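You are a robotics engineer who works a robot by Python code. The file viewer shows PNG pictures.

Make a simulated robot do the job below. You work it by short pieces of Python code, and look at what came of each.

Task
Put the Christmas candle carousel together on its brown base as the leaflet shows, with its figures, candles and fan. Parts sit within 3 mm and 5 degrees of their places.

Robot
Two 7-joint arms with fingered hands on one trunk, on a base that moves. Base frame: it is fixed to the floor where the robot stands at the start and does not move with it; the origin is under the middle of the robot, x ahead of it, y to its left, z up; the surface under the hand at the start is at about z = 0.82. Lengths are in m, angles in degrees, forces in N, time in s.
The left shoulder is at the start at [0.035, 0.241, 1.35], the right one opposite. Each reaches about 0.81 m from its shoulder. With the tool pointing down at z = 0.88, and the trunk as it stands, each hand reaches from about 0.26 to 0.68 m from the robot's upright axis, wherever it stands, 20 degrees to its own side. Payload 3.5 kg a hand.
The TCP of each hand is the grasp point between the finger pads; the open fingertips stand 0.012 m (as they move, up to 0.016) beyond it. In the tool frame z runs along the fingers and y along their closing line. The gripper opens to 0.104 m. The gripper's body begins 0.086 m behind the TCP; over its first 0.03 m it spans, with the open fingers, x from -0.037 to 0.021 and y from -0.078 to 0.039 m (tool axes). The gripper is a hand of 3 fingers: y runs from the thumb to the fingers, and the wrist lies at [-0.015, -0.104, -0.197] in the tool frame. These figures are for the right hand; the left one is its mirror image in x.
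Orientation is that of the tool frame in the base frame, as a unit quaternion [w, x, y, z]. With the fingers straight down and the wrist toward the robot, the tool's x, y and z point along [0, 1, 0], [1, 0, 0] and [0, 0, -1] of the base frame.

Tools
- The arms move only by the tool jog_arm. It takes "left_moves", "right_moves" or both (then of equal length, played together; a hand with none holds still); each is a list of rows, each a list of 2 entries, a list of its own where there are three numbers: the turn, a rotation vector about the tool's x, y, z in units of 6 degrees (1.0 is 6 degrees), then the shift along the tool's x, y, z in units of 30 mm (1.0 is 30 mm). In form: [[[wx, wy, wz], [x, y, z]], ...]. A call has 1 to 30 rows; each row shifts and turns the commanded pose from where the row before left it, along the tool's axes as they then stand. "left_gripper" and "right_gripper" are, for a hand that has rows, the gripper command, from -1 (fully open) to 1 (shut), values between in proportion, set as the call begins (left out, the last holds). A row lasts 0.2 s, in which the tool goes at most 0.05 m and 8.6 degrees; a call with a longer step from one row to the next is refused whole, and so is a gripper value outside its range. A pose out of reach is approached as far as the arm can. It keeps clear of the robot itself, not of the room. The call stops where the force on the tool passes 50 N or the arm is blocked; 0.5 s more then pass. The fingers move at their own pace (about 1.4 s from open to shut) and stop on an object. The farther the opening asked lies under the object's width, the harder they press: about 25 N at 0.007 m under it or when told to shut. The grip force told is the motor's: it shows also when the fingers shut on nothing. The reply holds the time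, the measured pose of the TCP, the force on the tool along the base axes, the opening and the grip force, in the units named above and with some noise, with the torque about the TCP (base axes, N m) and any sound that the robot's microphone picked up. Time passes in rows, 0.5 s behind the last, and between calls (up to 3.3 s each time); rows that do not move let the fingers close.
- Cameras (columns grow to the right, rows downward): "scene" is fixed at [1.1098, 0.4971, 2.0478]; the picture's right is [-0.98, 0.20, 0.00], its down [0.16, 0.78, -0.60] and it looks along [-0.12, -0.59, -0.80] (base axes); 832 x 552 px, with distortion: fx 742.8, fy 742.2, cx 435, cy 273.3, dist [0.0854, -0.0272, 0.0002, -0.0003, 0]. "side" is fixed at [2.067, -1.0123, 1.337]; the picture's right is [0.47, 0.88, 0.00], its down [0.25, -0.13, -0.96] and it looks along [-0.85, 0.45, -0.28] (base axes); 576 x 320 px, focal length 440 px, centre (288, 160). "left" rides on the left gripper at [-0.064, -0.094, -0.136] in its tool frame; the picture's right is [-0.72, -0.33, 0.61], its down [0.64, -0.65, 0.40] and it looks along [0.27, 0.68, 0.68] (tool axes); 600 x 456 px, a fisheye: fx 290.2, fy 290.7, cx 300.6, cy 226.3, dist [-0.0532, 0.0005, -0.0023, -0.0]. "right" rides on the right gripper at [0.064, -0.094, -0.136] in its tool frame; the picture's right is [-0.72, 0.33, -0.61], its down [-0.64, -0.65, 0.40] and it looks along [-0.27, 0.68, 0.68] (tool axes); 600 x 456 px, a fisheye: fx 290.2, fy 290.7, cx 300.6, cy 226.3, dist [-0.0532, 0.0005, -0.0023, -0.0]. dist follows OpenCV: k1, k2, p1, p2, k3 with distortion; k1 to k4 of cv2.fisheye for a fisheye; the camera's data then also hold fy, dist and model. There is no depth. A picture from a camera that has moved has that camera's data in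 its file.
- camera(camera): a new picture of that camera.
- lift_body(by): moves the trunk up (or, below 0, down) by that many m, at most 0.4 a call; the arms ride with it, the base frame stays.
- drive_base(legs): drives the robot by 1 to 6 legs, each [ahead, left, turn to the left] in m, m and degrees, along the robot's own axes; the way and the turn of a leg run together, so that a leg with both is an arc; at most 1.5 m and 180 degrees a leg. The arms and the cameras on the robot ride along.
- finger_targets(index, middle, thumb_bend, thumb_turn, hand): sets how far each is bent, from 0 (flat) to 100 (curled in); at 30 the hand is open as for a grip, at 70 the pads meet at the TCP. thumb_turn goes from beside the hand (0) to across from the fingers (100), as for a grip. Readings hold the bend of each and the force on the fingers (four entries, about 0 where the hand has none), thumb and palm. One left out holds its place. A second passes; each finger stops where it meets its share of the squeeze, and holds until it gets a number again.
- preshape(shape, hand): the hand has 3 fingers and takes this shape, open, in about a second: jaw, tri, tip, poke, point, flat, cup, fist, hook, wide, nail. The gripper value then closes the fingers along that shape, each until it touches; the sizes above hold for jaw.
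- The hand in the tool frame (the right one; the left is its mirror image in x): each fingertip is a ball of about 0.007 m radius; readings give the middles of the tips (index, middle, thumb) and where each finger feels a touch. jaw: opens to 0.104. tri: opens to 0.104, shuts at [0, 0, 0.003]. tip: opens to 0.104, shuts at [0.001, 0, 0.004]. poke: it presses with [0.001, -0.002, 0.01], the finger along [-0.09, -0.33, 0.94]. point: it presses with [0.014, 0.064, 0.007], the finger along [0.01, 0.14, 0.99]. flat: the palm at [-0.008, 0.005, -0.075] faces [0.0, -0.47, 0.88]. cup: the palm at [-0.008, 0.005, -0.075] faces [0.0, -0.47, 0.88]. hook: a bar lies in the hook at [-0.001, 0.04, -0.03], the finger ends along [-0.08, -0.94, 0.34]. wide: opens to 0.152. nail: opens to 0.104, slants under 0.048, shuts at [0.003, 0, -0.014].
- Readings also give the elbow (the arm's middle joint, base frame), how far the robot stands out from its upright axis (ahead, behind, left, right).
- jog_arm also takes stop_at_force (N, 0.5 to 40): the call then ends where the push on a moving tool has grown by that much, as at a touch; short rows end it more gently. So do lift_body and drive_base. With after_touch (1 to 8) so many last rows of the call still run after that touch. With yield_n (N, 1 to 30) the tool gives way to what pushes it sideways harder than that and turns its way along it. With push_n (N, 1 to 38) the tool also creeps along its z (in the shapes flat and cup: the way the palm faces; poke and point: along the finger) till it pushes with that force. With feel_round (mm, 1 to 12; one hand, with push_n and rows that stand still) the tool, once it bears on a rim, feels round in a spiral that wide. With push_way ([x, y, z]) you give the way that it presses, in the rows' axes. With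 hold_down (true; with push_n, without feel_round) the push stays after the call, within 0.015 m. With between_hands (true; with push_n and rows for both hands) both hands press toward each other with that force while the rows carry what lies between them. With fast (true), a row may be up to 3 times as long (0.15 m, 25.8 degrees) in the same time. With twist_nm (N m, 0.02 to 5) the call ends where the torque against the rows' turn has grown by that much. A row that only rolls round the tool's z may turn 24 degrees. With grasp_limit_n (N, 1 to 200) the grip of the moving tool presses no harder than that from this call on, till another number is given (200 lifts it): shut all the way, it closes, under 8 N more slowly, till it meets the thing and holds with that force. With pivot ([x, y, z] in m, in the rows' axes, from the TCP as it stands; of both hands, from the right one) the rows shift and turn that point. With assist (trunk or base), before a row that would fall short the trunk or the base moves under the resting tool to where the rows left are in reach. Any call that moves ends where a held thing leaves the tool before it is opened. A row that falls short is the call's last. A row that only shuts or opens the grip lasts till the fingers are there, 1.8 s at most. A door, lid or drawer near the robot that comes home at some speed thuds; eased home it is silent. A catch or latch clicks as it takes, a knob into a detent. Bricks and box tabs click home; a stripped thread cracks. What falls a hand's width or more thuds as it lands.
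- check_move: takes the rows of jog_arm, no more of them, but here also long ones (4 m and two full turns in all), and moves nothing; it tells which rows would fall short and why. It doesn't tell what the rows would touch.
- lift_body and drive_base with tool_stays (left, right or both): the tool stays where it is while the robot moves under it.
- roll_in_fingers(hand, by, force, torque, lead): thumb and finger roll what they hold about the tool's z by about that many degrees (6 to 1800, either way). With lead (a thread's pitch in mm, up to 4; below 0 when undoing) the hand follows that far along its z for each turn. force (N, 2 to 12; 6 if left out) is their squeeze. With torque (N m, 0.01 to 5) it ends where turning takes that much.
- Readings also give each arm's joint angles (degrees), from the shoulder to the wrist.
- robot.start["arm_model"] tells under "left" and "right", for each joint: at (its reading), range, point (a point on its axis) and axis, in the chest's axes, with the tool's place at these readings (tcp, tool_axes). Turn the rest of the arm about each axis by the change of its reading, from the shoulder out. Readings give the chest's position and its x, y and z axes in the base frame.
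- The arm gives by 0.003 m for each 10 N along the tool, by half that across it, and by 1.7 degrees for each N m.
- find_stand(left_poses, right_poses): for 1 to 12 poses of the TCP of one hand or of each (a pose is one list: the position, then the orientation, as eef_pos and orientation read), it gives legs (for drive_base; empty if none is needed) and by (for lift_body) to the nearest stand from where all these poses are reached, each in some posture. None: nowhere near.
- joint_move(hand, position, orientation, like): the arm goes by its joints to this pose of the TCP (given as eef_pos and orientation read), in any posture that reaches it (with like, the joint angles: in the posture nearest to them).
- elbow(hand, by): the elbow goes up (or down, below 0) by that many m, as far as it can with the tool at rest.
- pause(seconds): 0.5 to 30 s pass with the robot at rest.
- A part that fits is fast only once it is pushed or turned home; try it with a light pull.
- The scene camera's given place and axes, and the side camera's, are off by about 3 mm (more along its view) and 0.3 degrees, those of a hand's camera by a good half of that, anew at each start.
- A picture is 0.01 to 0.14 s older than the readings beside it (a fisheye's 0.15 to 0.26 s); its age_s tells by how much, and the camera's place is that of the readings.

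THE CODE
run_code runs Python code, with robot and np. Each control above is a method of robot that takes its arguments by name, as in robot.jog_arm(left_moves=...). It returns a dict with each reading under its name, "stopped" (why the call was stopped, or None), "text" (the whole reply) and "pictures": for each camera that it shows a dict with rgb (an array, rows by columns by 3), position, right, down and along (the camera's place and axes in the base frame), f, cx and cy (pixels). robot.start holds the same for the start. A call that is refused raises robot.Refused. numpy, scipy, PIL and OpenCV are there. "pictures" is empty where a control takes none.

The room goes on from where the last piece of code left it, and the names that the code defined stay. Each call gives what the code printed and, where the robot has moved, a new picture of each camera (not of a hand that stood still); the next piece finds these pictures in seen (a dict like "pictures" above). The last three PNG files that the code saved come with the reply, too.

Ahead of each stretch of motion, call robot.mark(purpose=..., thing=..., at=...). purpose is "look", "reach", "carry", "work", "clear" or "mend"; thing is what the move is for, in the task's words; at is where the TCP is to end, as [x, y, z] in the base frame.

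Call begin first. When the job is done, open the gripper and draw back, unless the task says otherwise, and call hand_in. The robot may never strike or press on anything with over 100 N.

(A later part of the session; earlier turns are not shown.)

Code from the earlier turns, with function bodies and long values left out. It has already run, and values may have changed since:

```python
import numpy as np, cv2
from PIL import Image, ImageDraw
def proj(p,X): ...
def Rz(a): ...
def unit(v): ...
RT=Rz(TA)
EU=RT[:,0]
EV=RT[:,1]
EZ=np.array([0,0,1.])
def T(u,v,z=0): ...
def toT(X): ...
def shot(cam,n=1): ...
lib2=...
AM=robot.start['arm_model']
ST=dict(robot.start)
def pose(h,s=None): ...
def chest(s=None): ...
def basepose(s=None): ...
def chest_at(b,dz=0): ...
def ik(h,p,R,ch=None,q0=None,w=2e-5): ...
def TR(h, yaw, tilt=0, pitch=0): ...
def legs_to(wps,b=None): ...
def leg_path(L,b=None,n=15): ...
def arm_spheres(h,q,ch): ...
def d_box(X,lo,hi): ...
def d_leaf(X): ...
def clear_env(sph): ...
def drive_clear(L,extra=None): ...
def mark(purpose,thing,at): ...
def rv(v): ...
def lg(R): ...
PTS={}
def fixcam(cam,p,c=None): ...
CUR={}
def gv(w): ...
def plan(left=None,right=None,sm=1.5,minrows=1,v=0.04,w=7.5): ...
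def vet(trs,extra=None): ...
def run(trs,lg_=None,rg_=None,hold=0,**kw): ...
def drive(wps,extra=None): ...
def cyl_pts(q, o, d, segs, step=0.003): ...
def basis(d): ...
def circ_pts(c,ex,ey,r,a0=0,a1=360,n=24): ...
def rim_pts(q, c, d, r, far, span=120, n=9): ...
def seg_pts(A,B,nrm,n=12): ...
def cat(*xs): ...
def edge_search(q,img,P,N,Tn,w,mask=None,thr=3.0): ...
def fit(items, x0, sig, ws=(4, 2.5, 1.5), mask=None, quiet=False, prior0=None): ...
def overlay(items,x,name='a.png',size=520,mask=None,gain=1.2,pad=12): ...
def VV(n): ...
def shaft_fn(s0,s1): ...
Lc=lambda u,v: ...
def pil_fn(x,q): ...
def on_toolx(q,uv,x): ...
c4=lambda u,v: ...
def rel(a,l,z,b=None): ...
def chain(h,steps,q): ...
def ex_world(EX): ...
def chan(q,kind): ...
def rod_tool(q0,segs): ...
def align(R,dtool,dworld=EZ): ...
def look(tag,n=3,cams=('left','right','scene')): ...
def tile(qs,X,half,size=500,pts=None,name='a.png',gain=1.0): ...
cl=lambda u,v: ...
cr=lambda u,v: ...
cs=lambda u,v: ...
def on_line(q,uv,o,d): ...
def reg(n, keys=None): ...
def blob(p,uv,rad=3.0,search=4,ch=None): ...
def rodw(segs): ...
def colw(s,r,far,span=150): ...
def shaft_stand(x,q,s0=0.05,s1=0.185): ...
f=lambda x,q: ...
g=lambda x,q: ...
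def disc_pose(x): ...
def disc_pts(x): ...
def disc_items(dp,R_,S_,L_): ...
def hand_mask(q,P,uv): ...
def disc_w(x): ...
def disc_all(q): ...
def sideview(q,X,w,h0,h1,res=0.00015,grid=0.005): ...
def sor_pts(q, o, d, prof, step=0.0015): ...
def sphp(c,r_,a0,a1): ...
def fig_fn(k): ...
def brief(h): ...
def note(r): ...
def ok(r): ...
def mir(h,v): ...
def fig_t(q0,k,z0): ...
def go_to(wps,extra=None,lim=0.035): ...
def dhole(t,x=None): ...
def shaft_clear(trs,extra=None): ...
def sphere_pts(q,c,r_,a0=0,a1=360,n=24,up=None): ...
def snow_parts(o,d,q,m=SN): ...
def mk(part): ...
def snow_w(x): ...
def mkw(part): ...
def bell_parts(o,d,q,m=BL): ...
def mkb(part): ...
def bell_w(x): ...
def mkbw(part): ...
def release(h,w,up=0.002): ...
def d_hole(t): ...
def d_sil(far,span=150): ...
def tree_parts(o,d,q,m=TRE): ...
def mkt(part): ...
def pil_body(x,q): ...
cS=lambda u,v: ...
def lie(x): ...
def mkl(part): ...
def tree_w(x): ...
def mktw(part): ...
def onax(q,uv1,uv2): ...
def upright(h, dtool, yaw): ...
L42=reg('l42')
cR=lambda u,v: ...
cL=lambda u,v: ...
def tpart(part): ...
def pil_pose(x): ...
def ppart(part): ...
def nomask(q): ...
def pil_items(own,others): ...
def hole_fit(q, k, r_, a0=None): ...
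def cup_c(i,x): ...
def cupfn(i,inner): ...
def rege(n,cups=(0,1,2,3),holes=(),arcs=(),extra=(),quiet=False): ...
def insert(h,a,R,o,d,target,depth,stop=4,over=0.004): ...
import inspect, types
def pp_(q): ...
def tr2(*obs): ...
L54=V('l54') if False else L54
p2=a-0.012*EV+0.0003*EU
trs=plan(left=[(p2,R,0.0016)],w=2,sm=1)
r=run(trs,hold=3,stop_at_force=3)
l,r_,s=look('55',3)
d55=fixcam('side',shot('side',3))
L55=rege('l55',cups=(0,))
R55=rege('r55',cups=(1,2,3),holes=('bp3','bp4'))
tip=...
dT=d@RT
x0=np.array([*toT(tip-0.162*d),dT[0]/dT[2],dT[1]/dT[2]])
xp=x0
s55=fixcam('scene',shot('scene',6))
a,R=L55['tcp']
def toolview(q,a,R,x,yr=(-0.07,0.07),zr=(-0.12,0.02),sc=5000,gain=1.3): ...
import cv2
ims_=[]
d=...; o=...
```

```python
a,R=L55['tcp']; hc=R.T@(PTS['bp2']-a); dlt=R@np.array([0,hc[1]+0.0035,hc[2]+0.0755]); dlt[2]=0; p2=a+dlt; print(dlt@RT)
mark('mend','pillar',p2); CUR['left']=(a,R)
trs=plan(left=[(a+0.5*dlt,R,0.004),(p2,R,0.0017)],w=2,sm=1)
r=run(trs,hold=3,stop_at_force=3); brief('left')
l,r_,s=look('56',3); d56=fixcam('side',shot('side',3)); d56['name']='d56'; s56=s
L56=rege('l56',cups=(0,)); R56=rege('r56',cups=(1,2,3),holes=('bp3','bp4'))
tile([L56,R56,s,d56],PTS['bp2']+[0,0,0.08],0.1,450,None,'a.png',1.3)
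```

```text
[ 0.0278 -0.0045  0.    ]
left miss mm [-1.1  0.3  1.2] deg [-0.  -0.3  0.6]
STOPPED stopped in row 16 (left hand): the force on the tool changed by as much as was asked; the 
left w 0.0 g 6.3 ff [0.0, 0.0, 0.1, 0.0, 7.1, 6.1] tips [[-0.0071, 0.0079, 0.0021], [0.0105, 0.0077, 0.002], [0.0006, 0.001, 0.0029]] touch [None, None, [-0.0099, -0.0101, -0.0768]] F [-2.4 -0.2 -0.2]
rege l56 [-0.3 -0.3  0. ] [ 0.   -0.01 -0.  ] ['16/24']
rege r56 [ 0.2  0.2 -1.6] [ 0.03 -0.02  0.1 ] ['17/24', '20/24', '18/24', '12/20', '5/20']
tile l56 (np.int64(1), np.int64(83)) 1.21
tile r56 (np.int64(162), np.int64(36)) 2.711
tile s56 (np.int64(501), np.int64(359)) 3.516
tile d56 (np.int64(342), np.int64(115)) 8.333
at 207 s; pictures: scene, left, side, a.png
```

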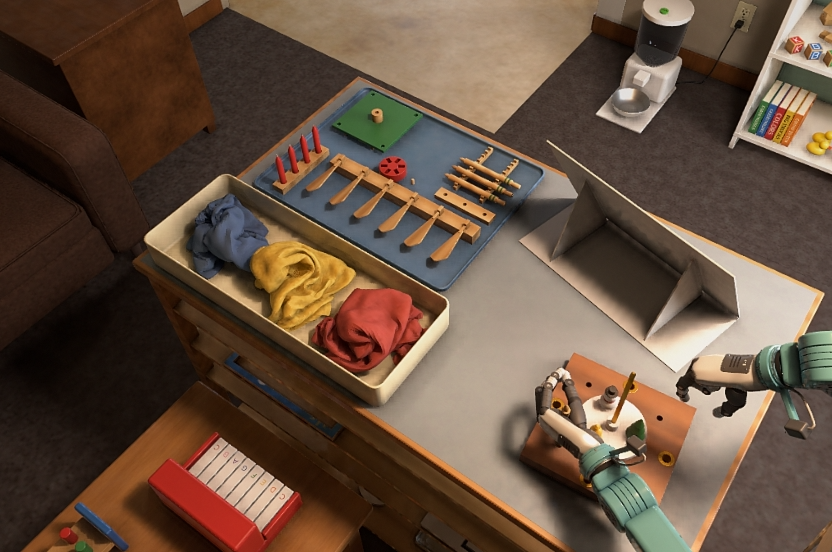

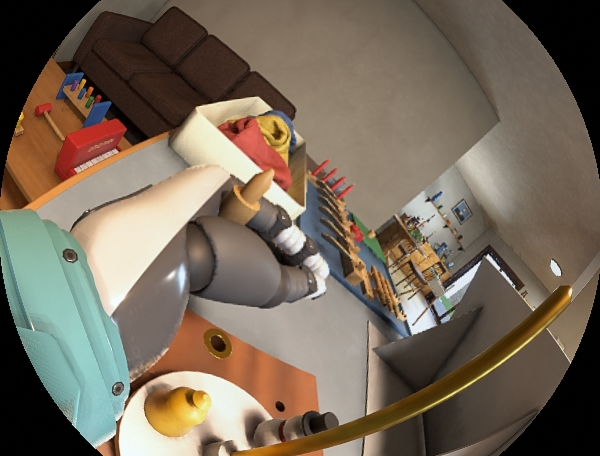

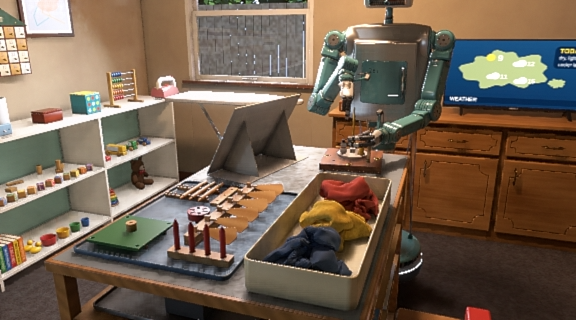

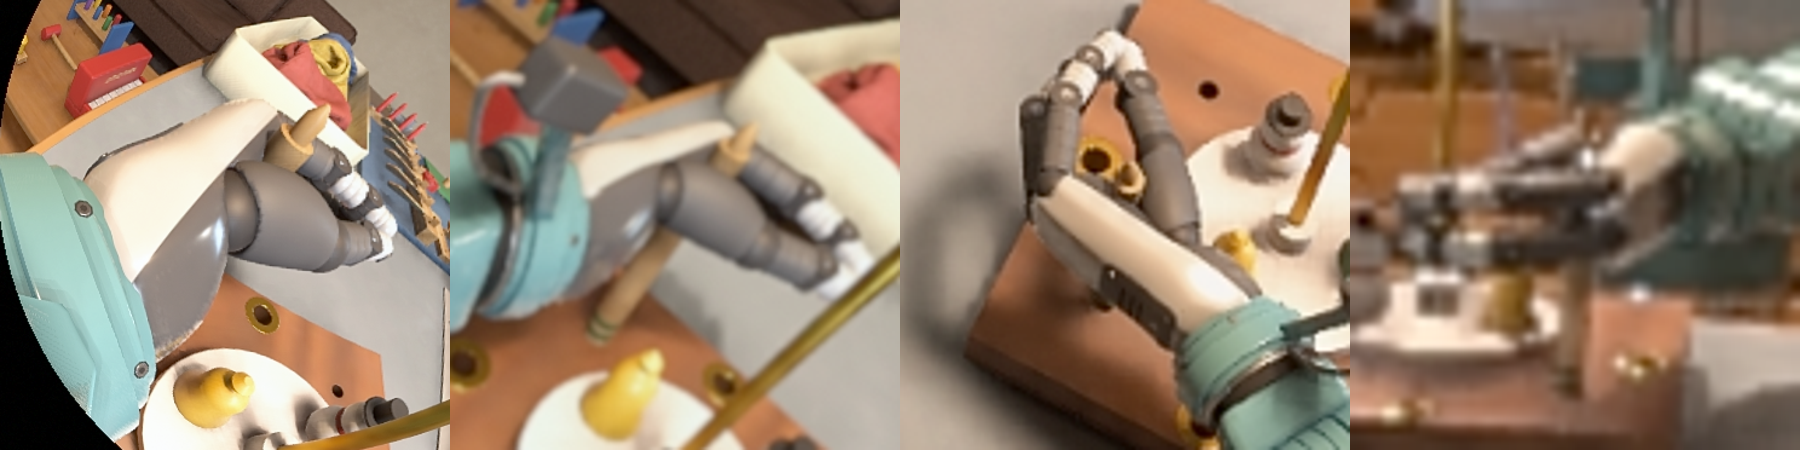

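```python
tip=tr2((L56,(1+329/1.21,83+103/1.21)),(R56,(162+(756-450)/2.711,36+123/2.711)),(s56,(501+(1131-900)/3.516,359+173/3.516)))
print('expected tip z',0.8496+0.162-0.022)
xp=np.array([*toT(PTS['bp2'])[:2],0.8496-0.022,0,0])
tile([R56],PTS['bp2']+[0,0,0.012],0.025,500,pp_,'a.png',1.5)
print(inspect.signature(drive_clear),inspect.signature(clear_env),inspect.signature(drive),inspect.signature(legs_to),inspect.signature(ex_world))
for k in ['lib','lib2','lib3','lib4','lib5']:
    t=globals()[k]
    if isinstance(t,str): print('#####',k); print(t)
```

```text
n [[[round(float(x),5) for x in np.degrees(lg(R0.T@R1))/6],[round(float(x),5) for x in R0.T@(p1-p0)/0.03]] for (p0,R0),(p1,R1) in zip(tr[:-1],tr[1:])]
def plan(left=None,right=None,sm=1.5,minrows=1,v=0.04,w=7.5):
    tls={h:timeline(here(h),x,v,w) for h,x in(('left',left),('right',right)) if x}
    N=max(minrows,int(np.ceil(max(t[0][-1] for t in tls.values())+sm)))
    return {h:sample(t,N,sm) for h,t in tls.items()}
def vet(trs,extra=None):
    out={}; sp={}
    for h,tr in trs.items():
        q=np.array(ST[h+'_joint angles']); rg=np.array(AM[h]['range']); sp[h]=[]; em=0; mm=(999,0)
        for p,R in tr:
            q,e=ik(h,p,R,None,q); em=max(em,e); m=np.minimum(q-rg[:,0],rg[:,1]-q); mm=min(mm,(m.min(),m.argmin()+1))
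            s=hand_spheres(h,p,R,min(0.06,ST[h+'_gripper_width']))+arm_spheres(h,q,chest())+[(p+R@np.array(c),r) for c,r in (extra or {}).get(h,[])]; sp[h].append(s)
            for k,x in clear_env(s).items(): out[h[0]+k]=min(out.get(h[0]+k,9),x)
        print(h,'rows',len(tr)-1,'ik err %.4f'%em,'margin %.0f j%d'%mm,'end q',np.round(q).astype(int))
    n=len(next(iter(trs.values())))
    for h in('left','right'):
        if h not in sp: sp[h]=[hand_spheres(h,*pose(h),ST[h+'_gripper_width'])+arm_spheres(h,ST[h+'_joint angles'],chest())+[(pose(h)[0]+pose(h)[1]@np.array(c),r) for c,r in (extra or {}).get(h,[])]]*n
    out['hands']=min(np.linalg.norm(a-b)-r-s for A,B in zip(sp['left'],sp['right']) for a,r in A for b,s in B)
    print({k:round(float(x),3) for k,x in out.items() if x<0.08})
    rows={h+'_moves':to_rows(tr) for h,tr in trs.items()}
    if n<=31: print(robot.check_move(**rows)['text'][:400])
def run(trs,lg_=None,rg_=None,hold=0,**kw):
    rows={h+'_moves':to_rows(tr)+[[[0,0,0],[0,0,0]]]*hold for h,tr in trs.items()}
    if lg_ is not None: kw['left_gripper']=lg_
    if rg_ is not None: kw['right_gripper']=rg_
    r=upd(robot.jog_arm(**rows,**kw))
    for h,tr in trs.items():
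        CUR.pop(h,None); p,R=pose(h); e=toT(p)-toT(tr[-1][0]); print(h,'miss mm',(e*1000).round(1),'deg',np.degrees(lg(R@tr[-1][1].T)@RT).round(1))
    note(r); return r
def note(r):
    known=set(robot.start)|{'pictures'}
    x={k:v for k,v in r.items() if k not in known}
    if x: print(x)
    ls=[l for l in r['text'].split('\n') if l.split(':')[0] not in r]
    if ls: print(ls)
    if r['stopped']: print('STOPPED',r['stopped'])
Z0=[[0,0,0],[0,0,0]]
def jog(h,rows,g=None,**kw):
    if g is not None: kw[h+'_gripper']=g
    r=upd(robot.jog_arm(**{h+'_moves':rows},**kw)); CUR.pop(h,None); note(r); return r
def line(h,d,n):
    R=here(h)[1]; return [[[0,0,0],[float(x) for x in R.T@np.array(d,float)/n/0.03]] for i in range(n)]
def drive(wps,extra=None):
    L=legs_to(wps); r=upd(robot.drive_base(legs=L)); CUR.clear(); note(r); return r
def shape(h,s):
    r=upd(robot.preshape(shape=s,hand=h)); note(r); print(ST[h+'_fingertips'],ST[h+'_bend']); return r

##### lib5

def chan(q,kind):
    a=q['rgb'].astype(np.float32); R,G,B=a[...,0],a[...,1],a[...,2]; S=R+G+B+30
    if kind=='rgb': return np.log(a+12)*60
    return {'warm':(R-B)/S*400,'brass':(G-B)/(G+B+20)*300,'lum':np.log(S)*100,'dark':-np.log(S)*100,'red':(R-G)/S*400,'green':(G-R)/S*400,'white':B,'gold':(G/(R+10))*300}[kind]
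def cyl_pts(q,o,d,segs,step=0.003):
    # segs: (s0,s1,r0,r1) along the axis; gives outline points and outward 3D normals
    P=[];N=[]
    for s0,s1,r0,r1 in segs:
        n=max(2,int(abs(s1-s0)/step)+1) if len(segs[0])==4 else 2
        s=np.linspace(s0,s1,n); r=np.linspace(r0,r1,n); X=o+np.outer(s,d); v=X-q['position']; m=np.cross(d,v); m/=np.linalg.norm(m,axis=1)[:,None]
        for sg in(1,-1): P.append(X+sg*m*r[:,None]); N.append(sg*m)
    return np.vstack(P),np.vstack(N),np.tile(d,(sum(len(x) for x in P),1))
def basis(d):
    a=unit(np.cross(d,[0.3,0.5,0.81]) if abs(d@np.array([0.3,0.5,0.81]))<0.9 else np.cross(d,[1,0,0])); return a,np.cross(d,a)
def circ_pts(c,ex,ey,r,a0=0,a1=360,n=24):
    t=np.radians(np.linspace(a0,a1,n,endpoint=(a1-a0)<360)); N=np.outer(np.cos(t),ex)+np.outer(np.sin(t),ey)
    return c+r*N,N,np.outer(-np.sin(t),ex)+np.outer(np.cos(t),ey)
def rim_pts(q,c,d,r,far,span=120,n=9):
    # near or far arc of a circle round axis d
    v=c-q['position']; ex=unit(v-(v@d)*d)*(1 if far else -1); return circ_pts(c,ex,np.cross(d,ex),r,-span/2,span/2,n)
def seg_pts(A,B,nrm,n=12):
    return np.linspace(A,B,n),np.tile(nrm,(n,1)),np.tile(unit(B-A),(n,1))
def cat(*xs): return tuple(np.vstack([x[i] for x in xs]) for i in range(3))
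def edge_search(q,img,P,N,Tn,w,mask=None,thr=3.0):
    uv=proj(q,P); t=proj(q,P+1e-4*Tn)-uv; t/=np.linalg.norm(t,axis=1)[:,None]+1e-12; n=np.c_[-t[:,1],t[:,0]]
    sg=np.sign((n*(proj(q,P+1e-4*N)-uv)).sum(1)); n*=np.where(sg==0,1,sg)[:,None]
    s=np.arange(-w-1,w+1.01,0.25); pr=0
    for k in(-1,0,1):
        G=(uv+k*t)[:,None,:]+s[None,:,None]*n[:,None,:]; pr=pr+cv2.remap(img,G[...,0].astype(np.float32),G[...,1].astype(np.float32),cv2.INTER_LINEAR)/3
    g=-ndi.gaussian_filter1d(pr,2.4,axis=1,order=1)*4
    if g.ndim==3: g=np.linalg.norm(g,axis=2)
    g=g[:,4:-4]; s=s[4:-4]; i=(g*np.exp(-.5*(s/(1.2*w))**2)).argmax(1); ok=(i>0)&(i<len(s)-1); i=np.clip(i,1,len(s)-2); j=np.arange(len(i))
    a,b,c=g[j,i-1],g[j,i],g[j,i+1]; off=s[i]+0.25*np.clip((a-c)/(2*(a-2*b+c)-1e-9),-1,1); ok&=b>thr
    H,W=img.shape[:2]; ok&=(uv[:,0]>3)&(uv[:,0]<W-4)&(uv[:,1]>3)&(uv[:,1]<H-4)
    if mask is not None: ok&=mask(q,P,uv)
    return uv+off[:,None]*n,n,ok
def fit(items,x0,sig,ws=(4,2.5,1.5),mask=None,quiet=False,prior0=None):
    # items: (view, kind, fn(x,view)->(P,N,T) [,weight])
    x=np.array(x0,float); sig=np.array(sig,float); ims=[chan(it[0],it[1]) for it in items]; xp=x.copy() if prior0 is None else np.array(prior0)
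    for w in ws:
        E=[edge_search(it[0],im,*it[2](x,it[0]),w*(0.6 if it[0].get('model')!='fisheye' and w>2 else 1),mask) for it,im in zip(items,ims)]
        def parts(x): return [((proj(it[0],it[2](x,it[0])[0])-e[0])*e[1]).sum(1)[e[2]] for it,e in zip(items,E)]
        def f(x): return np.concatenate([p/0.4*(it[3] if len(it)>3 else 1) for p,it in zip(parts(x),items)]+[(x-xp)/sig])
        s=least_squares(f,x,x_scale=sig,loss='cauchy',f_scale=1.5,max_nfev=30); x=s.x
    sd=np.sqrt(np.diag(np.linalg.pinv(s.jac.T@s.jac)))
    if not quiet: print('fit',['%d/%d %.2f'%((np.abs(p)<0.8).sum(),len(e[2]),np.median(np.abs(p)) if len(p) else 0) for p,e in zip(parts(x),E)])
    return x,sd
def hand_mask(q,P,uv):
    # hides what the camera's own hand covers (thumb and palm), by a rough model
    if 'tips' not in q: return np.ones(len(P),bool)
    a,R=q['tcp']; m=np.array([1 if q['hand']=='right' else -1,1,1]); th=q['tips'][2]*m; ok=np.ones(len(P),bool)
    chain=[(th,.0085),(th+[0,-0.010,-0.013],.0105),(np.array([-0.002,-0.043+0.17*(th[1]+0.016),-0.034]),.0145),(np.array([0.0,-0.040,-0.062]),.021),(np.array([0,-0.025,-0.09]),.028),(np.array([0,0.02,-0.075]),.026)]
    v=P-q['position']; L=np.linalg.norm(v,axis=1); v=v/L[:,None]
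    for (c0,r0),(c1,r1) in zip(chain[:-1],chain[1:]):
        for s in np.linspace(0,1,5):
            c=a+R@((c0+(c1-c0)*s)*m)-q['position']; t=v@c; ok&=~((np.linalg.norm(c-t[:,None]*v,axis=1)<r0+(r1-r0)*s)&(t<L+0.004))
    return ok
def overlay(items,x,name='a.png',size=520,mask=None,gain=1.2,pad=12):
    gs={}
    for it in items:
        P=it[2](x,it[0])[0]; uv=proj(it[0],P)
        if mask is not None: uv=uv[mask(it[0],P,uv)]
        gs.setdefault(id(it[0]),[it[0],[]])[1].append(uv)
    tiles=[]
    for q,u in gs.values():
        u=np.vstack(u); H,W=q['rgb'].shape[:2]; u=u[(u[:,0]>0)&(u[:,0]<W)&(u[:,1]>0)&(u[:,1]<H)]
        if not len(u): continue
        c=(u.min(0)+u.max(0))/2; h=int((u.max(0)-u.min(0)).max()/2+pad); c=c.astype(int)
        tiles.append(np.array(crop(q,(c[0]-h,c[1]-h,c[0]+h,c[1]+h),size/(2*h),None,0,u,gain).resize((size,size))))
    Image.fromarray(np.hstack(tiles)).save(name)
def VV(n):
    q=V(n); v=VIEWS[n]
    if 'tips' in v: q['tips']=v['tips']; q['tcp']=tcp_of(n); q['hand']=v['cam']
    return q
at 207 s; pictures: a.png
```

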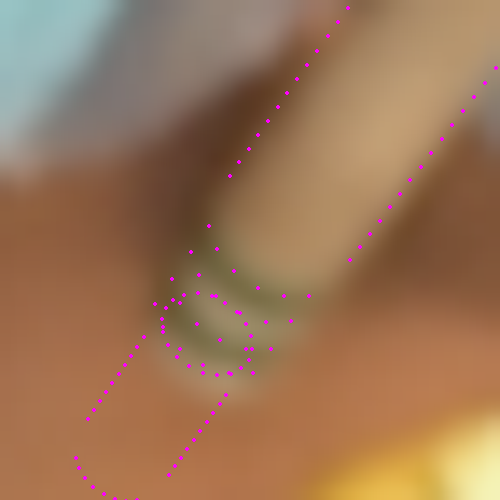

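```python
tip=tr2((L56,(1+329/1.21,83+103/1.21)),(R56,(162+(756-450)/2.711,36+123/2.711)),(s56,(501+(1131-900)/3.516,359+173/3.516)))
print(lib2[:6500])
```

```text
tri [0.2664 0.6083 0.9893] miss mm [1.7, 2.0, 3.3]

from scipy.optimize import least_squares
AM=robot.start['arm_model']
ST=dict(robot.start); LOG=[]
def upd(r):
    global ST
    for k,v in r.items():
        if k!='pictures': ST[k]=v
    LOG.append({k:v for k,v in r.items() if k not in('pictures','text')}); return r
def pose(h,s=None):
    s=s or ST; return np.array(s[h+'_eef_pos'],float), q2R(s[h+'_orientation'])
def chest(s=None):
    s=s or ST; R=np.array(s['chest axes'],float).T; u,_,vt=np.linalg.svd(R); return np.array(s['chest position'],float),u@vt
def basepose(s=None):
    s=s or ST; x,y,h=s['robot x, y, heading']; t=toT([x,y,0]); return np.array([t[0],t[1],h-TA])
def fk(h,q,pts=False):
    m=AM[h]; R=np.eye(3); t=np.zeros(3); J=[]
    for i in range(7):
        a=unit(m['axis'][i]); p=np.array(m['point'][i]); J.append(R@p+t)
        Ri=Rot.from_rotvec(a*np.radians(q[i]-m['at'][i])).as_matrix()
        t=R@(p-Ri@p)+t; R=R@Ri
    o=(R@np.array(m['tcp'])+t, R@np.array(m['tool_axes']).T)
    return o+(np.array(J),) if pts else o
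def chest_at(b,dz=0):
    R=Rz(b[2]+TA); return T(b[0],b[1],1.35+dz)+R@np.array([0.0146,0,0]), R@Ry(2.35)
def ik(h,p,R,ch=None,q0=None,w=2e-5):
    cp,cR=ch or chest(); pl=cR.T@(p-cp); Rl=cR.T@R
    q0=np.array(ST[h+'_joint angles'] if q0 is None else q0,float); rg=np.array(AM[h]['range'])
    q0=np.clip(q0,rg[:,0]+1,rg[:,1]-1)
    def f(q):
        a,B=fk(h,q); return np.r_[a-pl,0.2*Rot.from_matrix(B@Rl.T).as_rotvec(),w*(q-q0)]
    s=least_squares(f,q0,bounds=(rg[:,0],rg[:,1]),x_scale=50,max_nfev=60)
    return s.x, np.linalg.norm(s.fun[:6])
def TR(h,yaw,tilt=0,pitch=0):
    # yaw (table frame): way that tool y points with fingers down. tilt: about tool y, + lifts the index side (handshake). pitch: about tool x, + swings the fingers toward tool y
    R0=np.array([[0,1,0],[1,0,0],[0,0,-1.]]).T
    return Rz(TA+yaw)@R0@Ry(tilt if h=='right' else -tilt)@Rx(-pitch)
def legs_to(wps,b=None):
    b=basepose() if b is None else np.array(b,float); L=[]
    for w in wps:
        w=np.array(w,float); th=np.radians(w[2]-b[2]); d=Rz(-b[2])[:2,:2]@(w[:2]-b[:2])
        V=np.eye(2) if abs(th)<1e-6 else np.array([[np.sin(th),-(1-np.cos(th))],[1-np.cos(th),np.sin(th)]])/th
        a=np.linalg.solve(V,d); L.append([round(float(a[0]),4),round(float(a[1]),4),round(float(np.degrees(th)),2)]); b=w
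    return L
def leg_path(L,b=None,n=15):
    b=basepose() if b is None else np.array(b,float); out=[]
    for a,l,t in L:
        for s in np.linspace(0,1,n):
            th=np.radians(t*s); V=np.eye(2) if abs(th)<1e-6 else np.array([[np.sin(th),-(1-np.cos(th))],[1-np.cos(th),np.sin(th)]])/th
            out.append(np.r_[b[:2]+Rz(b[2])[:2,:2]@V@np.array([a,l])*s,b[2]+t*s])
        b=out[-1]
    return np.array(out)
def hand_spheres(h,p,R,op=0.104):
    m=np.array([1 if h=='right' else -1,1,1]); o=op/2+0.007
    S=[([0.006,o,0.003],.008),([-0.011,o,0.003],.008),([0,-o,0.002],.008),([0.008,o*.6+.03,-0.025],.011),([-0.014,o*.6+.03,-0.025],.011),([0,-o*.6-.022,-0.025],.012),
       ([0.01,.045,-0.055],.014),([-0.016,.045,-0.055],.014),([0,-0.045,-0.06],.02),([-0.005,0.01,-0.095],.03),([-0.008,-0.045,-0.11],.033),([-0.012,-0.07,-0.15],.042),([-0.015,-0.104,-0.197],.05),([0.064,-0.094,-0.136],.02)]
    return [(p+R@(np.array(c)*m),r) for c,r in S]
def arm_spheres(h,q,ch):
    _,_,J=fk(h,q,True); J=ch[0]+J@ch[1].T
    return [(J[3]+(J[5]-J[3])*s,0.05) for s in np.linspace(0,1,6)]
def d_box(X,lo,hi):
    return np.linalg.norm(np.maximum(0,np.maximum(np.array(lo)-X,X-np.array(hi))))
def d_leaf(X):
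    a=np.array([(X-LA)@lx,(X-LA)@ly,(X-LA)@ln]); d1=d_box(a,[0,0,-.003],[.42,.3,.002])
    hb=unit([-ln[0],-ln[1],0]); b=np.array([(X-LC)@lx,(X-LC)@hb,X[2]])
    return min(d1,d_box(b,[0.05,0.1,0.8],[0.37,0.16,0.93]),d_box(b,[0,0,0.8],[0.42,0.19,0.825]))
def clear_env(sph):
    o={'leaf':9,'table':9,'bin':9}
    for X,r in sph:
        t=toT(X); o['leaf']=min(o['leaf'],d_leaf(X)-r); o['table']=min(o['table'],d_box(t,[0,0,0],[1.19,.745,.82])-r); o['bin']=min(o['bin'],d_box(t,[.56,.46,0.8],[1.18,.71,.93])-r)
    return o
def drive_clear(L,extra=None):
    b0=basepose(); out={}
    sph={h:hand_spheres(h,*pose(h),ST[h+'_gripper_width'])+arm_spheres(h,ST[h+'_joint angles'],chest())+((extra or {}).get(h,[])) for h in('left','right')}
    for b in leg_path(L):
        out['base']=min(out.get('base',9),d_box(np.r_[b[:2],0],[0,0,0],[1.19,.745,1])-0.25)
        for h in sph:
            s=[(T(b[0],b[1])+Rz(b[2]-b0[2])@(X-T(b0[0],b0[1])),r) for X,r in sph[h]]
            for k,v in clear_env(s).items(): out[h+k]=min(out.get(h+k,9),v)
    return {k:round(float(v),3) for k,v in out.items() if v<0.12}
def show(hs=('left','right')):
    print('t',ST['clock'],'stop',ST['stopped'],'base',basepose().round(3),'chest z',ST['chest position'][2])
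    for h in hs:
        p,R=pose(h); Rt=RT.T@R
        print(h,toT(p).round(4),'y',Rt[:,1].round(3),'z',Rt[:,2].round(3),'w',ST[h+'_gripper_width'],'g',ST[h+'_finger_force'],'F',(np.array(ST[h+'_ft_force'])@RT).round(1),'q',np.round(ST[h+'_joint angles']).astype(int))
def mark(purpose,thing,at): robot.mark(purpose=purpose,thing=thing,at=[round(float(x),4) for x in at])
at 207 s; pictures: none, as the robot has not moved
```

```python
def hand_caps(h,w=0.014,shp='tip'):
    m=np.array([1 if h=='right' else -1,1,1]); o=w/2
    ind=[((0,o+.007,.004),.007),((.003,o+.016,-.007),.0078),((.007,.025+.75*o,-.03),.0085),((.012,.029,-.075),.011)]
    mid=[((-.009,-.004,-.047),.007),((-.01,.003,-.036),.0078),((-.012,.025,-.03),.0085),((-.014,.036,-.072),.011)] if shp=='tip' else [((-.011,o+.007,.004),.007),((-.012,o+.017,-.006),.0078),((-.013,.031+.75*o,-.028),.0085),((-.014,.036,-.072),.011)]
    th=[((0,-o-.007,.003),.007),((0,-o-.014,-.013),.009),((0,-.024-.6*o,-.04),.0125),((.003,-.027,-.088),.015)]
    palm=[((-.003,.018,-.088),.024),((-.006,-.035,-.112),.031),((-.012,-.07,-.15),.04),((-.015,-.104,-.197),.05)]
    cam=[((.064,-.094,-.136),.02),((.02,-.085,-.15),.015)]
    out=[]
    for ch_ in(ind,mid,th,palm,cam):
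        for (c0,r0),(c1,r1) in zip(ch_[:-1],ch_[1:]):
            for s_ in np.linspace(0,1,4): out.append([*((np.array(c0)*(1-s_)+np.array(c1)*s_)*m),r0*(1-s_)+r1*s_])
    return np.array(out)
b0T=toT(PTS['b0'])
def figxy(a): return b0T[:2]+0.04*np.array([np.cos(np.radians(a)),np.sin(np.radians(a))])
OBST={'shaft':(b0T[:2],0.004,1.05),'disc':(b0T[:2],0.062,0.868),'snow':(figxy(306),0.014,0.925),'bell':(figxy(66),0.014,0.913),'tree':(figxy(184),0.014,0.932),'base':(b0T[:2],0.15,0.85),'bp2':(toT(PTS['bp2'])[:2],0.007,0.99)}
def car_clear(S,obs=None):
    obs=OBST if obs is None else obs; X=(S[:,:3]-T(0,0,0))@RT; o={}
    for k,(c,r_,zt) in obs.items(): o[k]=float((np.hypot(np.maximum(0,np.linalg.norm(X[:,:2]-c,axis=1)-r_),np.maximum(0,X[:,2]-zt))-S[:,3]).min())
    return o
def hs(h,p,R,w=0.014,shp='tip'): C=hand_caps(h,w,shp); return np.c_[p+C[:,:3]@R.T,C[:,3]]
def arms(h,q,ch): return np.array([[*c,r_] for c,r_ in arm_spheres(h,q,ch)])
def ikm(h,p,R,b,dz,q0):
    q,e=ik(h,p,R,chest_at(b,dz),q0); rg=np.array(AM[h]['range']); m=np.minimum(q-rg[:,0],rg[:,1]-q); return q,e,m.min(),m.argmin()+1
print(toT(T(0,0,0)),toT(PTS['bp1']),((PTS['bp1']-T(0,0,0))@RT))
def withp(*ks): return {**OBST,**{k:(toT(PTS[k])[:2],0.007,0.99) for k in ks}}
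qL=np.array([11,8,-29,84,16,0,86.]); qR=np.array(ST['right_joint angles'])
for h,k,others,tl,s_,yaws,bs in(('right','bp1',(),-35,0.139,range(-30,121,15),[(-0.27,0.594,0)]),('right','bp4',('bp1',),-35,0.139,range(0,121,15),[(-0.27,0.594,0)]),('left','bp3',('bp1','bp4'),90,0.104,range(15,76,15),[(-0.27,0.594,0)]),('left','bp4',('bp1',),90,0.104,range(30,91,15),[(-0.27,0.594,0),(-0.27,0.5,0)])):
    for b in bs:
        print(h,k,b)
        for yaw in yaws:
            R=TR(h,yaw,tl); p=PTS[k]+(s_-0.022)*EZ; q,e,m,j=ikm(h,p,R,b,-0.07,qL if h=='left' else qR)
            S_all=np.vstack([hs(h,p,R,0.03),arms(h,q,chest_at(b,-0.07))]); c=car_clear(S_all,withp(*others)); c['leaf']=min(d_leaf(x[:3])-x[3] for x in S_all); kk=min(c,key=c.get)
            print('  yaw',yaw,'err %.4f'%e,q.round().astype(int),'margin %.0f j%d'%(m,j),kk,round(c[kk],3))
```

```text
[0. 0. 0.] [0.2757 0.4731 0.8493] [0.2757 0.4731 0.8493]
right bp1 (-0.27, 0.594, 0)
  yaw -30 err 0.0000 [  58  -13  -45   46  -19 -108   48] margin 7 j6 shaft 0.033
  yaw -15 err 0.0000 [  51   -6  -48   65  -19 -106   37] margin 9 j6 shaft 0.014
  yaw 0 err 0.0000 [  46    1  -49   79  -16 -100   26] margin 15 j6 shaft -0.002
  yaw 15 err 0.0000 [ 43   7 -50  90 -11 -93  16] margin 22 j6 shaft -0.009
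  yaw 30 err 0.0000 [ 40  14 -48  98  -3 -84   6] margin 31 j6 shaft -0.004
  yaw 45 err 0.0000 [ 39  20 -47 102   8 -75  -6] margin 40 j6 shaft 0.006
  yaw 60 err 0.0000 [ 38  25 -44 103  22 -65 -22] margin 41 j4 shaft 0.013
  yaw 75 err 0.0000 [ 36  27 -38 101  39 -61 -45] margin 43 j4 shaft 0.015
  yaw 90 err 0.0001 [ 37  27 -34  95  57 -63 -69] margin 49 j4 leaf 0.013
  yaw 105 err 0.0001 [ 40  25 -31  86  71 -69 -91] margin 46 j6 leaf -0.0
  yaw 120 err 0.0001 [  45   23  -30   74   80  -80 -110] margin 35 j6 leaf -0.013
right bp4 (-0.27, 0.594, 0)
  yaw 0 err 0.0000 [  26    4  -49  112  -32 -115   18] margin 0 j6 shaft 0.02
  yaw 15 err 0.0000 [  30   16  -56  120  -18 -110   20] margin 5 j6 shaft 0.03
  yaw 30 err 0.0000 [  27   22  -54  127  -10 -100   12] margin 15 j6 shaft 0.037
  yaw 45 err 0.0000 [ 25  30 -51 131  -1 -87   3] margin 13 j4 tree 0.04
  yaw 60 err 0.0000 [ 24  37 -48 132  13 -74  -9] margin 12 j4 tree 0.039
  yaw 75 err 0.0000 [ 24  44 -44 131  29 -62 -24] margin 13 j4 tree 0.04
  yaw 90 err 0.0000 [ 19  42 -34 126  50 -60 -52] margin 18 j4 tree 0.041
  yaw 105 err 0.0000 [ 18  37 -24 120  66 -69 -77] margin 24 j4 tree 0.043
  yaw 120 err 0.0001 [ 21  33 -21 112  77 -81 -96] margin 32 j4 leaf 0.021
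left bp3 (-0.27, 0.594, 0)
  yaw 15 err 0.0000 [ -2  20 -38  97  15   9  87] margin 43 j2 tree 0.044
  yaw 30 err 0.0000 [-15   1 -25  98   9   8  75] margin 24 j2 tree 0.048
  yaw 45 err 0.0000 [-23 -17 -18  96   5  16  62] margin 6 j2 tree 0.043
  yaw 60 err 0.0000 [-23 -23 -21  89  31  32  33] margin 0 j2 tree 0.037
  yaw 75 err 0.0000 [-15 -23 -31  77  51  58  18] margin 0 j2 tree 0.032
left bp4 (-0.27, 0.594, 0)
  yaw 30 err 0.0000 [-10 -20 -27  79   4  14  63] margin 3 j2 tree -0.003
  yaw 45 err 0.0000 [ -9 -23 -34  72  42  34  26] margin 0 j2 tree 0.006
  yaw 60 err 0.0001 [  4 -23 -52  56  70  66  15] margin 0 j2 tree 0.014
  yaw 75 err 0.0193 [ 26 -23 -90  48 119  99  17] margin 0 j2 tree 0.02
  yaw 90 err 0.0557 [ 28 -23 -90  51 125 107  15] margin 0 j2 tree 0.025
left bp4 (-0.27, 0.5, 0)
  yaw 30 err 0.0000 [-13  -5 -26  93   7   8  72] margin 18 j2 tree -0.003
  yaw 45 err 0.0000 [-20 -22 -18  89   5  18  58] margin 1 j2 tree 0.006
  yaw 60 err 0.0000 [-17 -23 -27  81  41  39  24] margin 0 j2 tree 0.014
  yaw 75 err 0.0000 [ -6 -23 -39  67  61  68  15] margin 0 j2 tree 0.02
  yaw 90 err 0.0004 [ 22 -23 -75  44 110 108  19] margin 0 j2 tree 0.025
at 207 s; pictures: none, as the robot has not moved
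```

```python
def RU(a): return rv(EU*np.radians(a))
b=(-0.27,0.594,0)
for tl in(-25,-30,-35,-45):
  for yaw in(55,65,75,85):
    R=TR('right',yaw,tl); p=PTS['bp1']+(0.139-0.022)*EZ; q,e,m,j=ikm('right',p,R,b,-0.07,qR)
    S_h=hs('right',p,R,0.03); S_a=arms('right',q,chest_at(b,-0.07)); sh=[car_clear(S_h[i:i+1])['shaft'] for i in range(len(S_h))]
    print(tl,yaw,q.round().astype(int),'m %.0f'%m,'shaft %.3f (part %d)'%(min(sh),np.argmin(sh)//4),'arm-shaft %.3f'%car_clear(S_a)['shaft'],'leaf hand %.3f arm %.3f'%(min(d_leaf(x[:3])-x[3] for x in S_h),min(d_leaf(x[:3])-x[3] for x in S_a)))
print('natural')
for tl in(90,60):
  for yaw in(-45,-30,-15,0):
    R=TR('right',yaw,tl); p=PTS['bp1']+(0.104-0.022)*EZ; q,e,m,j=ikm('right',p,R,b,-0.07,np.array([11,8,-29,84,16,0,86.]))
    S_h=hs('right',p,R,0.03); S_a=arms('right',q,chest_at(b,-0.07)); c=car_clear(np.vstack([S_h,S_a])); kk=min(c,key=c.get)
    print(tl,yaw,'%.4f'%e,q.round().astype(int),'m %.0f'%m,kk,'%.3f'%c[kk],'leaf hand %.3f arm %.3f'%(min(d_leaf(x[:3])-x[3] for x in S_h),min(d_leaf(x[:3])-x[3] for x in S_a)))
print('picks')
for bu in(0.70,0.76,0.82):
  for tl,pt in((55,15),(60,12)):
    R=RU(pt)@TR('right',90,tl); p=T(0.7745,0.1474,0.844); b=(bu,-0.31,90); q,e,m,j=ikm('right',p,R,b,-0.07,qR)
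    S_all=np.vstack([hs('right',p,R,0.017),arms('right',q,chest_at(b,-0.07))]); print(bu,tl,pt,'%.4f'%e,q.round().astype(int),'m %.0f j%d'%(m,j),'low',(S_all[:,2]-S_all[:,3]).reshape(-1)[[3,7,11,27,31,35,39,43,47,48]].round(3))
tile([L42],T(0.77,0.115,0.844),0.05,900,np.array([T(u,v,0.851) for u in(0.75,0.76,0.77,0.78) for v in(0.0856,0.1164,0.1474,0.178)]),'a.png',1.2)
```

```text
-25 55 [ 38  20 -37  99  27 -72 -22] m 43 shaft 0.027 (part 9) arm-shaft 0.100 leaf hand 0.097 arm 0.053
-25 65 [ 38  21 -34  97  37 -71 -36] m 44 shaft 0.028 (part 9) arm-shaft 0.111 leaf hand 0.081 arm 0.041
-25 75 [ 37  20 -29  94  45 -72 -51] m 43 shaft 0.027 (part 9) arm-shaft 0.123 leaf hand 0.069 arm 0.030
-25 85 [ 39  20 -28  90  54 -74 -64] m 41 shaft 0.027 (part 2) arm-shaft 0.134 leaf hand 0.060 arm 0.018
-30 55 [ 38  22 -41 101  23 -70 -19] m 43 shaft 0.019 (part 9) arm-shaft 0.094 leaf hand 0.102 arm 0.060
-30 65 [ 37  24 -38 100  33 -67 -32] m 44 shaft 0.021 (part 9) arm-shaft 0.106 leaf hand 0.082 arm 0.048
-30 75 [ 36  23 -33  98  42 -67 -49] m 46 shaft 0.020 (part 9) arm-shaft 0.118 leaf hand 0.066 arm 0.036
-30 85 [ 36  21 -28  94  51 -70 -65] m 44 shaft 0.022 (part 9) arm-shaft 0.131 leaf hand 0.054 arm 0.022
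-35 55 [ 38  24 -45 103  17 -68 -16] m 41 shaft 0.012 (part 9) arm-shaft 0.089 leaf hand 0.107 arm 0.067
-35 65 [ 37  26 -43 103  28 -63 -29] m 41 shaft 0.015 (part 9) arm-shaft 0.102 leaf hand 0.084 arm 0.054
-35 75 [ 36  27 -38 101  39 -61 -45] m 43 shaft 0.015 (part 9) arm-shaft 0.115 leaf hand 0.064 arm 0.038
-35 85 [ 34  23 -30  97  49 -65 -64] m 46 shaft 0.018 (part 9) arm-shaft 0.128 leaf hand 0.048 arm 0.022
-45 55 [ 38  26 -52 106   5 -66 -11] m 38 shaft -0.001 (part 9) arm-shaft 0.081 leaf hand 0.121 arm 0.081
-45 65 [ 38  30 -52 106  15 -57 -20] m 38 shaft 0.003 (part 9) arm-shaft 0.096 leaf hand 0.093 arm 0.068
-45 75 [ 39  34 -51 105  28 -50 -33] m 39 shaft 0.005 (part 9) arm-shaft 0.110 leaf hand 0.065 arm 0.046
-45 85 [ 36  34 -44 102  44 -48 -56] m 42 shaft 0.011 (part 9) arm-shaft 0.125 leaf hand 0.039 arm 0.025
natural
90 -45 0.0000 [ 2 -1 -9 83 12  7 78] m 22 snow 0.002 leaf hand 0.080 arm 0.097
90 -30 0.0000 [ 12  20 -29  79  19  12  93] m 43 snow 0.008 leaf hand 0.057 arm 0.065
90 -15 0.0000 [ 27  31 -50  68  14  25 116] m 54 snow 0.013 leaf hand 0.012 arm 0.024
90 0 0.0000 [ 39  29 -61  50   0  45 136] m 36 snow 0.016 leaf hand -0.035 arm -0.031
60 -45 0.0000 [  5   0 -13 101 -13 -38  85] m 23 snow 0.008 leaf hand 0.097 arm 0.106
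60 -30 0.0000 [ 12  21 -24  98  11 -33  84] m 44 snow 0.010 leaf hand 0.057 arm 0.057
60 -15 0.0000 [ 29  39 -48  90  39 -18  78] m 54 snow 0.013 leaf hand 0.008 arm 0.009
60 0 0.0000 [ 24  22 -19  78  79 -44  13] m 45 snow 0.016 leaf hand -0.017 arm -0.018
picks
0.7 55 15 0.0000 [  2  -8  11  84  67 -52 -31] m 15 j2 low [0.849 0.866 0.892 0.836 0.846 0.873 0.861 0.859 0.864 0.926]
0.7 60 12 0.0000 [  5 -10  16  80  68 -58 -31] m 13 j2 low [0.847 0.863 0.886 0.837 0.845 0.869 0.855 0.853 0.856 0.925]
0.76 55 15 0.0000 [  1  -9   1  83  65 -42 -28] m 14 j2 low [0.849 0.866 0.892 0.836 0.846 0.873 0.861 0.859 0.864 0.926]
0.76 60 12 0.0001 [  3  -8   1  79  70 -45 -27] m 15 j2 low [0.847 0.863 0.886 0.837 0.845 0.869 0.855 0.853 0.856 0.925]
0.82 55 15 0.0000 [ 17  15 -49  79  27  -5  50] m 38 j2 low [0.849 0.866 0.892 0.836 0.846 0.873 0.861 0.859 0.864 0.926]
0.82 60 12 0.0001 [  4 -14  -2  76  65 -39 -28] m 9 j2 low [0.847 0.863 0.886 0.837 0.845 0.869 0.855 0.853 0.856 0.925]
tile l42 (np.int64(304), np.int64(168)) 6.818
at 207 s; pictures: a.png
```

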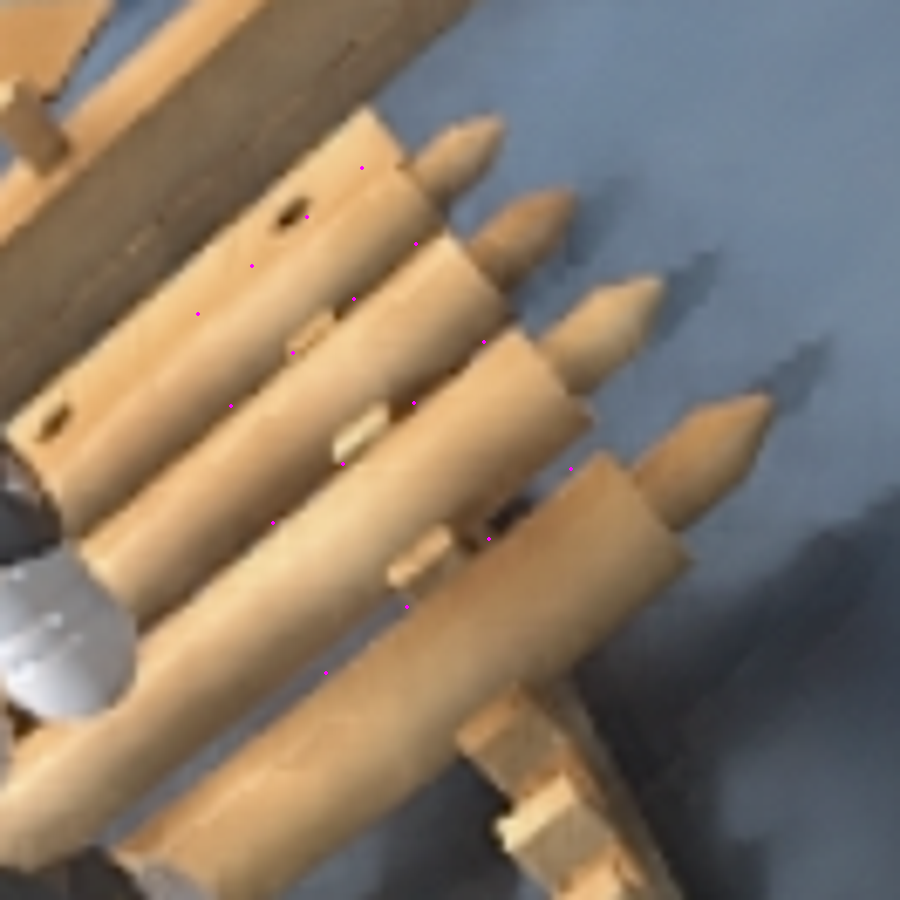

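```python
def relR(R,b_from,b_to=None):
    b_to=basepose() if b_to is None else b_to; return Rz(b_to[2]-b_from[2])@R
for bu in(0.72,0.76,0.80):
  for bv in(-0.29,-0.32):
    b=(bu,bv,90)
    for h,R,q0 in(('left',RU(26)@TR('left',90,-15),np.array([0,5,-25,120,-10,-80,20.])),('left',RU(26)@TR('left',90,0),np.array([0,5,-25,120,-10,-80,20.])),('right',RU(13)@TR('right',90,60),np.array([15,15,-40,90,25,-20,50.]))):
        q,e,m,j=ikm(h,T(0.7745,0.1474 if h=='left' else 0.1164,0.844),R,b,-0.07,q0); print(bu,bv,h,'%.4f'%e,q.round().astype(int),'m %.0f j%d'%(m,j))
a,R=L56['tcp']; CUR['left']=(a,R); bP=(0.77,-0.31,90)
RLp=RU(26)@TR('left',90,-10); RRp=RU(13)@TR('right',90,60)
sh=R@np.array([0,-0.008,-0.016])
trs=plan(left=[(a+sh+[0,0,0.012],R,0.012),(a+sh+[0,0,0.095],R,0.035),(rel(0.38,0.13,1.02),relR(RLp,bP))],right=[(pose('right')[0],None),(rel(0.38,-0.13,1.02),relR(RRp,bP))])
vet(trs)
for h in trs: print(h,{k:round(min(car_clear(hs(h,p,R_,0.03,'jaw' if h=='left' else 'tip'))[k] for p,R_ in trs[h][2:]),3) for k in OBST})
```

```text
0.72 -0.29 left 0.0000 [ 15 -14 -57  72 -60 -73  67] m 9 j2
0.72 -0.29 left 0.0000 [  7  -9 -49  84 -56 -57  65] m 14 j2
0.72 -0.29 right 0.0001 [ -5  11 -14  90  87 -32 -25] m 34 j2
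0.72 -0.32 left 0.0000 [ 19 -15 -55  66 -58 -71  68] m 8 j2
0.72 -0.32 left 0.0000 [ 11 -10 -47  79 -55 -54  65] m 13 j2
0.72 -0.32 right 0.0001 [  0   9 -13  84  87 -33 -25] m 32 j2
0.76 -0.29 left 0.0000 [ 11  -8 -54  81 -60 -71  63] m 15 j2
0.76 -0.29 left 0.0000 [  3  -5 -44  91 -54 -53  60] m 18 j2
0.76 -0.29 right 0.0000 [ 12  29 -53  89  30   3  57] m 52 j2
0.76 -0.32 left 0.0000 [ 15 -10 -52  76 -58 -69  63] m 13 j2
0.76 -0.32 left 0.0000 [  7  -7 -41  86 -52 -51  59] m 16 j2
0.76 -0.32 right 0.0001 [  2   9 -20  84  85 -26 -22] m 32 j2
0.8 -0.29 left 0.0000 [  7  -3 -50  89 -59 -68  59] m 20 j2
0.8 -0.29 left 0.0000 [ -2  -2 -38  97 -50 -49  54] m 21 j2
0.8 -0.29 right 0.0000 [ 10  22 -50  87  29  -1  53] m 45 j2
0.8 -0.32 left 0.0000 [ 11  -5 -48  84 -57 -66  59] m 18 j2
0.8 -0.32 left 0.0000 [  3  -4 -36  93 -48 -47  52] m 19 j2
0.8 -0.32 right 0.0000 [ 17  22 -54  82  30   1  56] m 45 j2
left rows 19 ik err 0.0000 margin 1 j4 end q [  8  16 -49 143 -40 -94  35]
right rows 19 ik err 0.0000 margin 2 j4 end q [-12  15   7 130  69 -55  14]
{'ltable': 0.072, 'rleaf': 0.058}
every row is in reach
left fingertips at the last pose, as now bent (base frame): [[0.777, 0.184, 1.02], [0.788, 0.197, 1.024], [0.778, 0.195, 1.018]]
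right fingertips at the last pose, as now bent (base frame): [[0.6, 0.004, 1.023], [0.543, -0.005, 1.034], [0.566, 0.04, 1.012]]
left {'shaft': 0.035, 'disc': 0.061, 'snow': 0.043, 'bell': 0.031, 'tree': 0.065, 'base': 0.053, 'bp2': -0.005}
right {'shaft': 0.067, 'disc': 0.122, 'snow': 0.107, 'bell': 0.131, 'tree': 0.069, 'base': 0.136, 'bp2': 0.159}
at 207 s; pictures: scene, side
```

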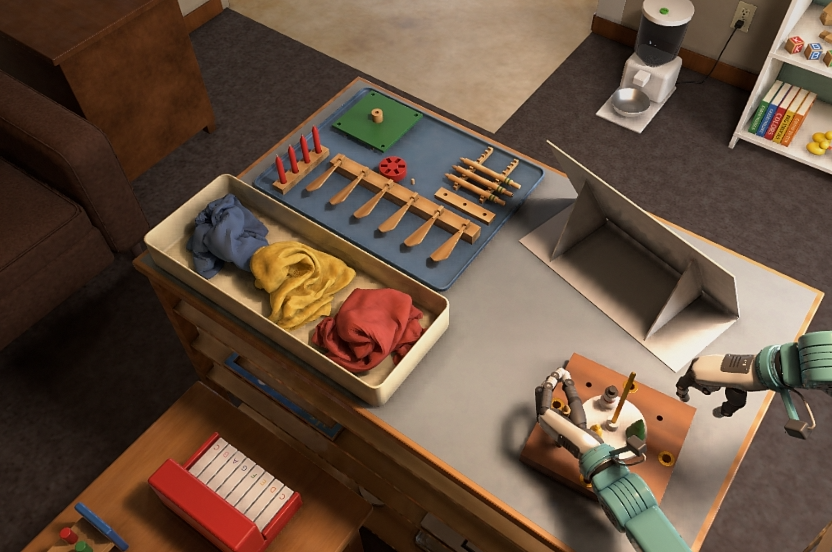

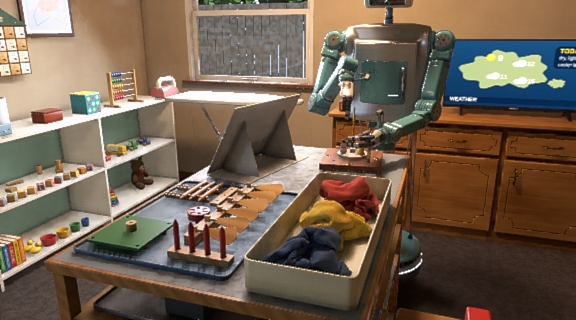

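```python
def body_now(h,p=None,R=None,q=None,ex=None,w=None):
    p0,R0=pose(h); p=p0 if p is None else p; R=R0 if R is None else R
    q=ik(h,p,R,None,ST[h+'_joint angles'] if q is None else q)[0]
    S_=[hs(h,p,R,ST[h+'_gripper_width'] if w is None else w,'tip' if ST[h+'_shape']=='tip' else 'jaw'),arms(h,q,chest())]
    if ex: S_.append(np.array([[*(p+R@np.array(c)),r_] for c,r_ in ex]))
    return np.vstack(S_)
def dclear(wps,bodies):
    b0=basepose(); out={}
    for b in leg_path(legs_to(wps),None,25):
        out['base']=min(out.get('base',9),d_box(np.r_[b[:2],0],[0,0,0],[1.19,.745,1])-0.25)
        for h,S_ in bodies.items():
            X=T(b[0],b[1])+(S_[:,:3]-T(b0[0],b0[1]))@Rz(b[2]-b0[2]).T; c=clear_env([(x,r_) for x,r_ in zip(X,S_[:,3])]); cc=car_clear(np.c_[X,S_[:,3]]); k=min(cc,key=cc.get); c['car']=cc[k]
            for k,v in c.items(): out[h[0]+k]=min(out.get(h[0]+k,9),v)
    return {k:round(float(v),3) for k,v in out.items() if v<0.1}
def go2(wps,EX={},lim=0.03):
    c=dclear(wps,{h:body_now(h,ex=EX.get(h)) for h in('left','right')}); print(c)
    assert min([v for k,v in c.items() if k!='base']+[1])>lim and c.get('base',1)>0.015
    r=drive(wps); print('base',basepose().round(3)); ok(r); return r
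def path_clear(trs,EX={},w=0.03,skip=0,obs=None):
    for h,tr in trs.items():
        q=np.array(ST[h+'_joint angles']); rows=[]; mm=(999,0); em=0; rg=np.array(AM[h]['range'])
        for p,R in tr:
            q,e=ik(h,p,R,None,q); em=max(em,e); m=np.minimum(q-rg[:,0],rg[:,1]-q); mm=min(mm,(m.min(),m.argmin()+1))
            S_=body_now(h,p,R,q,EX.get(h),w); c=car_clear(S_,obs); c.update(clear_env([(x[:3],x[3]) for x in S_])); k=min(c,key=c.get); rows.append('%s:%d'%(k,c[k]*1000))
        print(h,'ik %.4f'%em,'margin %.0f j%d'%mm,q.round().astype(int),' '.join(rows[skip:]))
    n=len(next(iter(trs.values()))); A={h:[body_now(h,*x,None,EX.get(h),w) for x in trs[h]] if h in trs else [body_now(h,ex=EX.get(h))]*n for h in('left','right')}
    print('hands',round(min((np.linalg.norm(a[:,None,:3]-b[None,:,:3],axis=2)-a[:,None,3]-b[None,:,3]).min() for a,b in zip(A['left'],A['right'])),3))
pl,pr=rel(0.41,0.13,1.0),rel(0.40,-0.13,1.0); bP=(0.78,-0.30,90)
trs=plan(left=[(a+sh+[0,0,0.012],R,0.012),(a+sh+[0,0,0.095],R,0.035),(T(0.2,0.70,1.04),rv(lg(relR(RLp,bP)@R.T)*0.55)@R),(pl,relR(RLp,bP))],right=[(pr,relR(RRp,bP))])
path_clear(trs)
print(dclear([(-0.2,-0.41,90),bP],{h:body_now(h,*trs[h][-1],w=0.104) for h in trs}))
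```

```text
left ik 0.0000 margin 6 j4 [ 13  20 -49 136 -35 -91  41] bp2:-14 bp2:-12 bp2:-5 bp2:0 bp2:4 bp2:28 shaft:41 bp2:36 bp2:36 bp2:45 bp2:62 bp2:81 bp2:100 bp2:109 bp2:113 bp2:118 bp2:123 bp2:128 bp2:132 bp2:134
right ik 0.0000 margin 3 j4 [ -9  16   5 123  70 -52  10] shaft:64 shaft:64 shaft:65 shaft:66 shaft:67 shaft:68 shaft:69 tree:70 tree:71 shaft:71 shaft:72 shaft:72 shaft:73 shaft:74 shaft:75 leaf:73 leaf:69 leaf:66 leaf:64 leaf:63
hands 0.097
{'base': 0.02, 'lleaf': 0.003, 'rleaf': 0.022, 'rcar': 0.062}
at 207 s; pictures: none, as the robot has not moved
```

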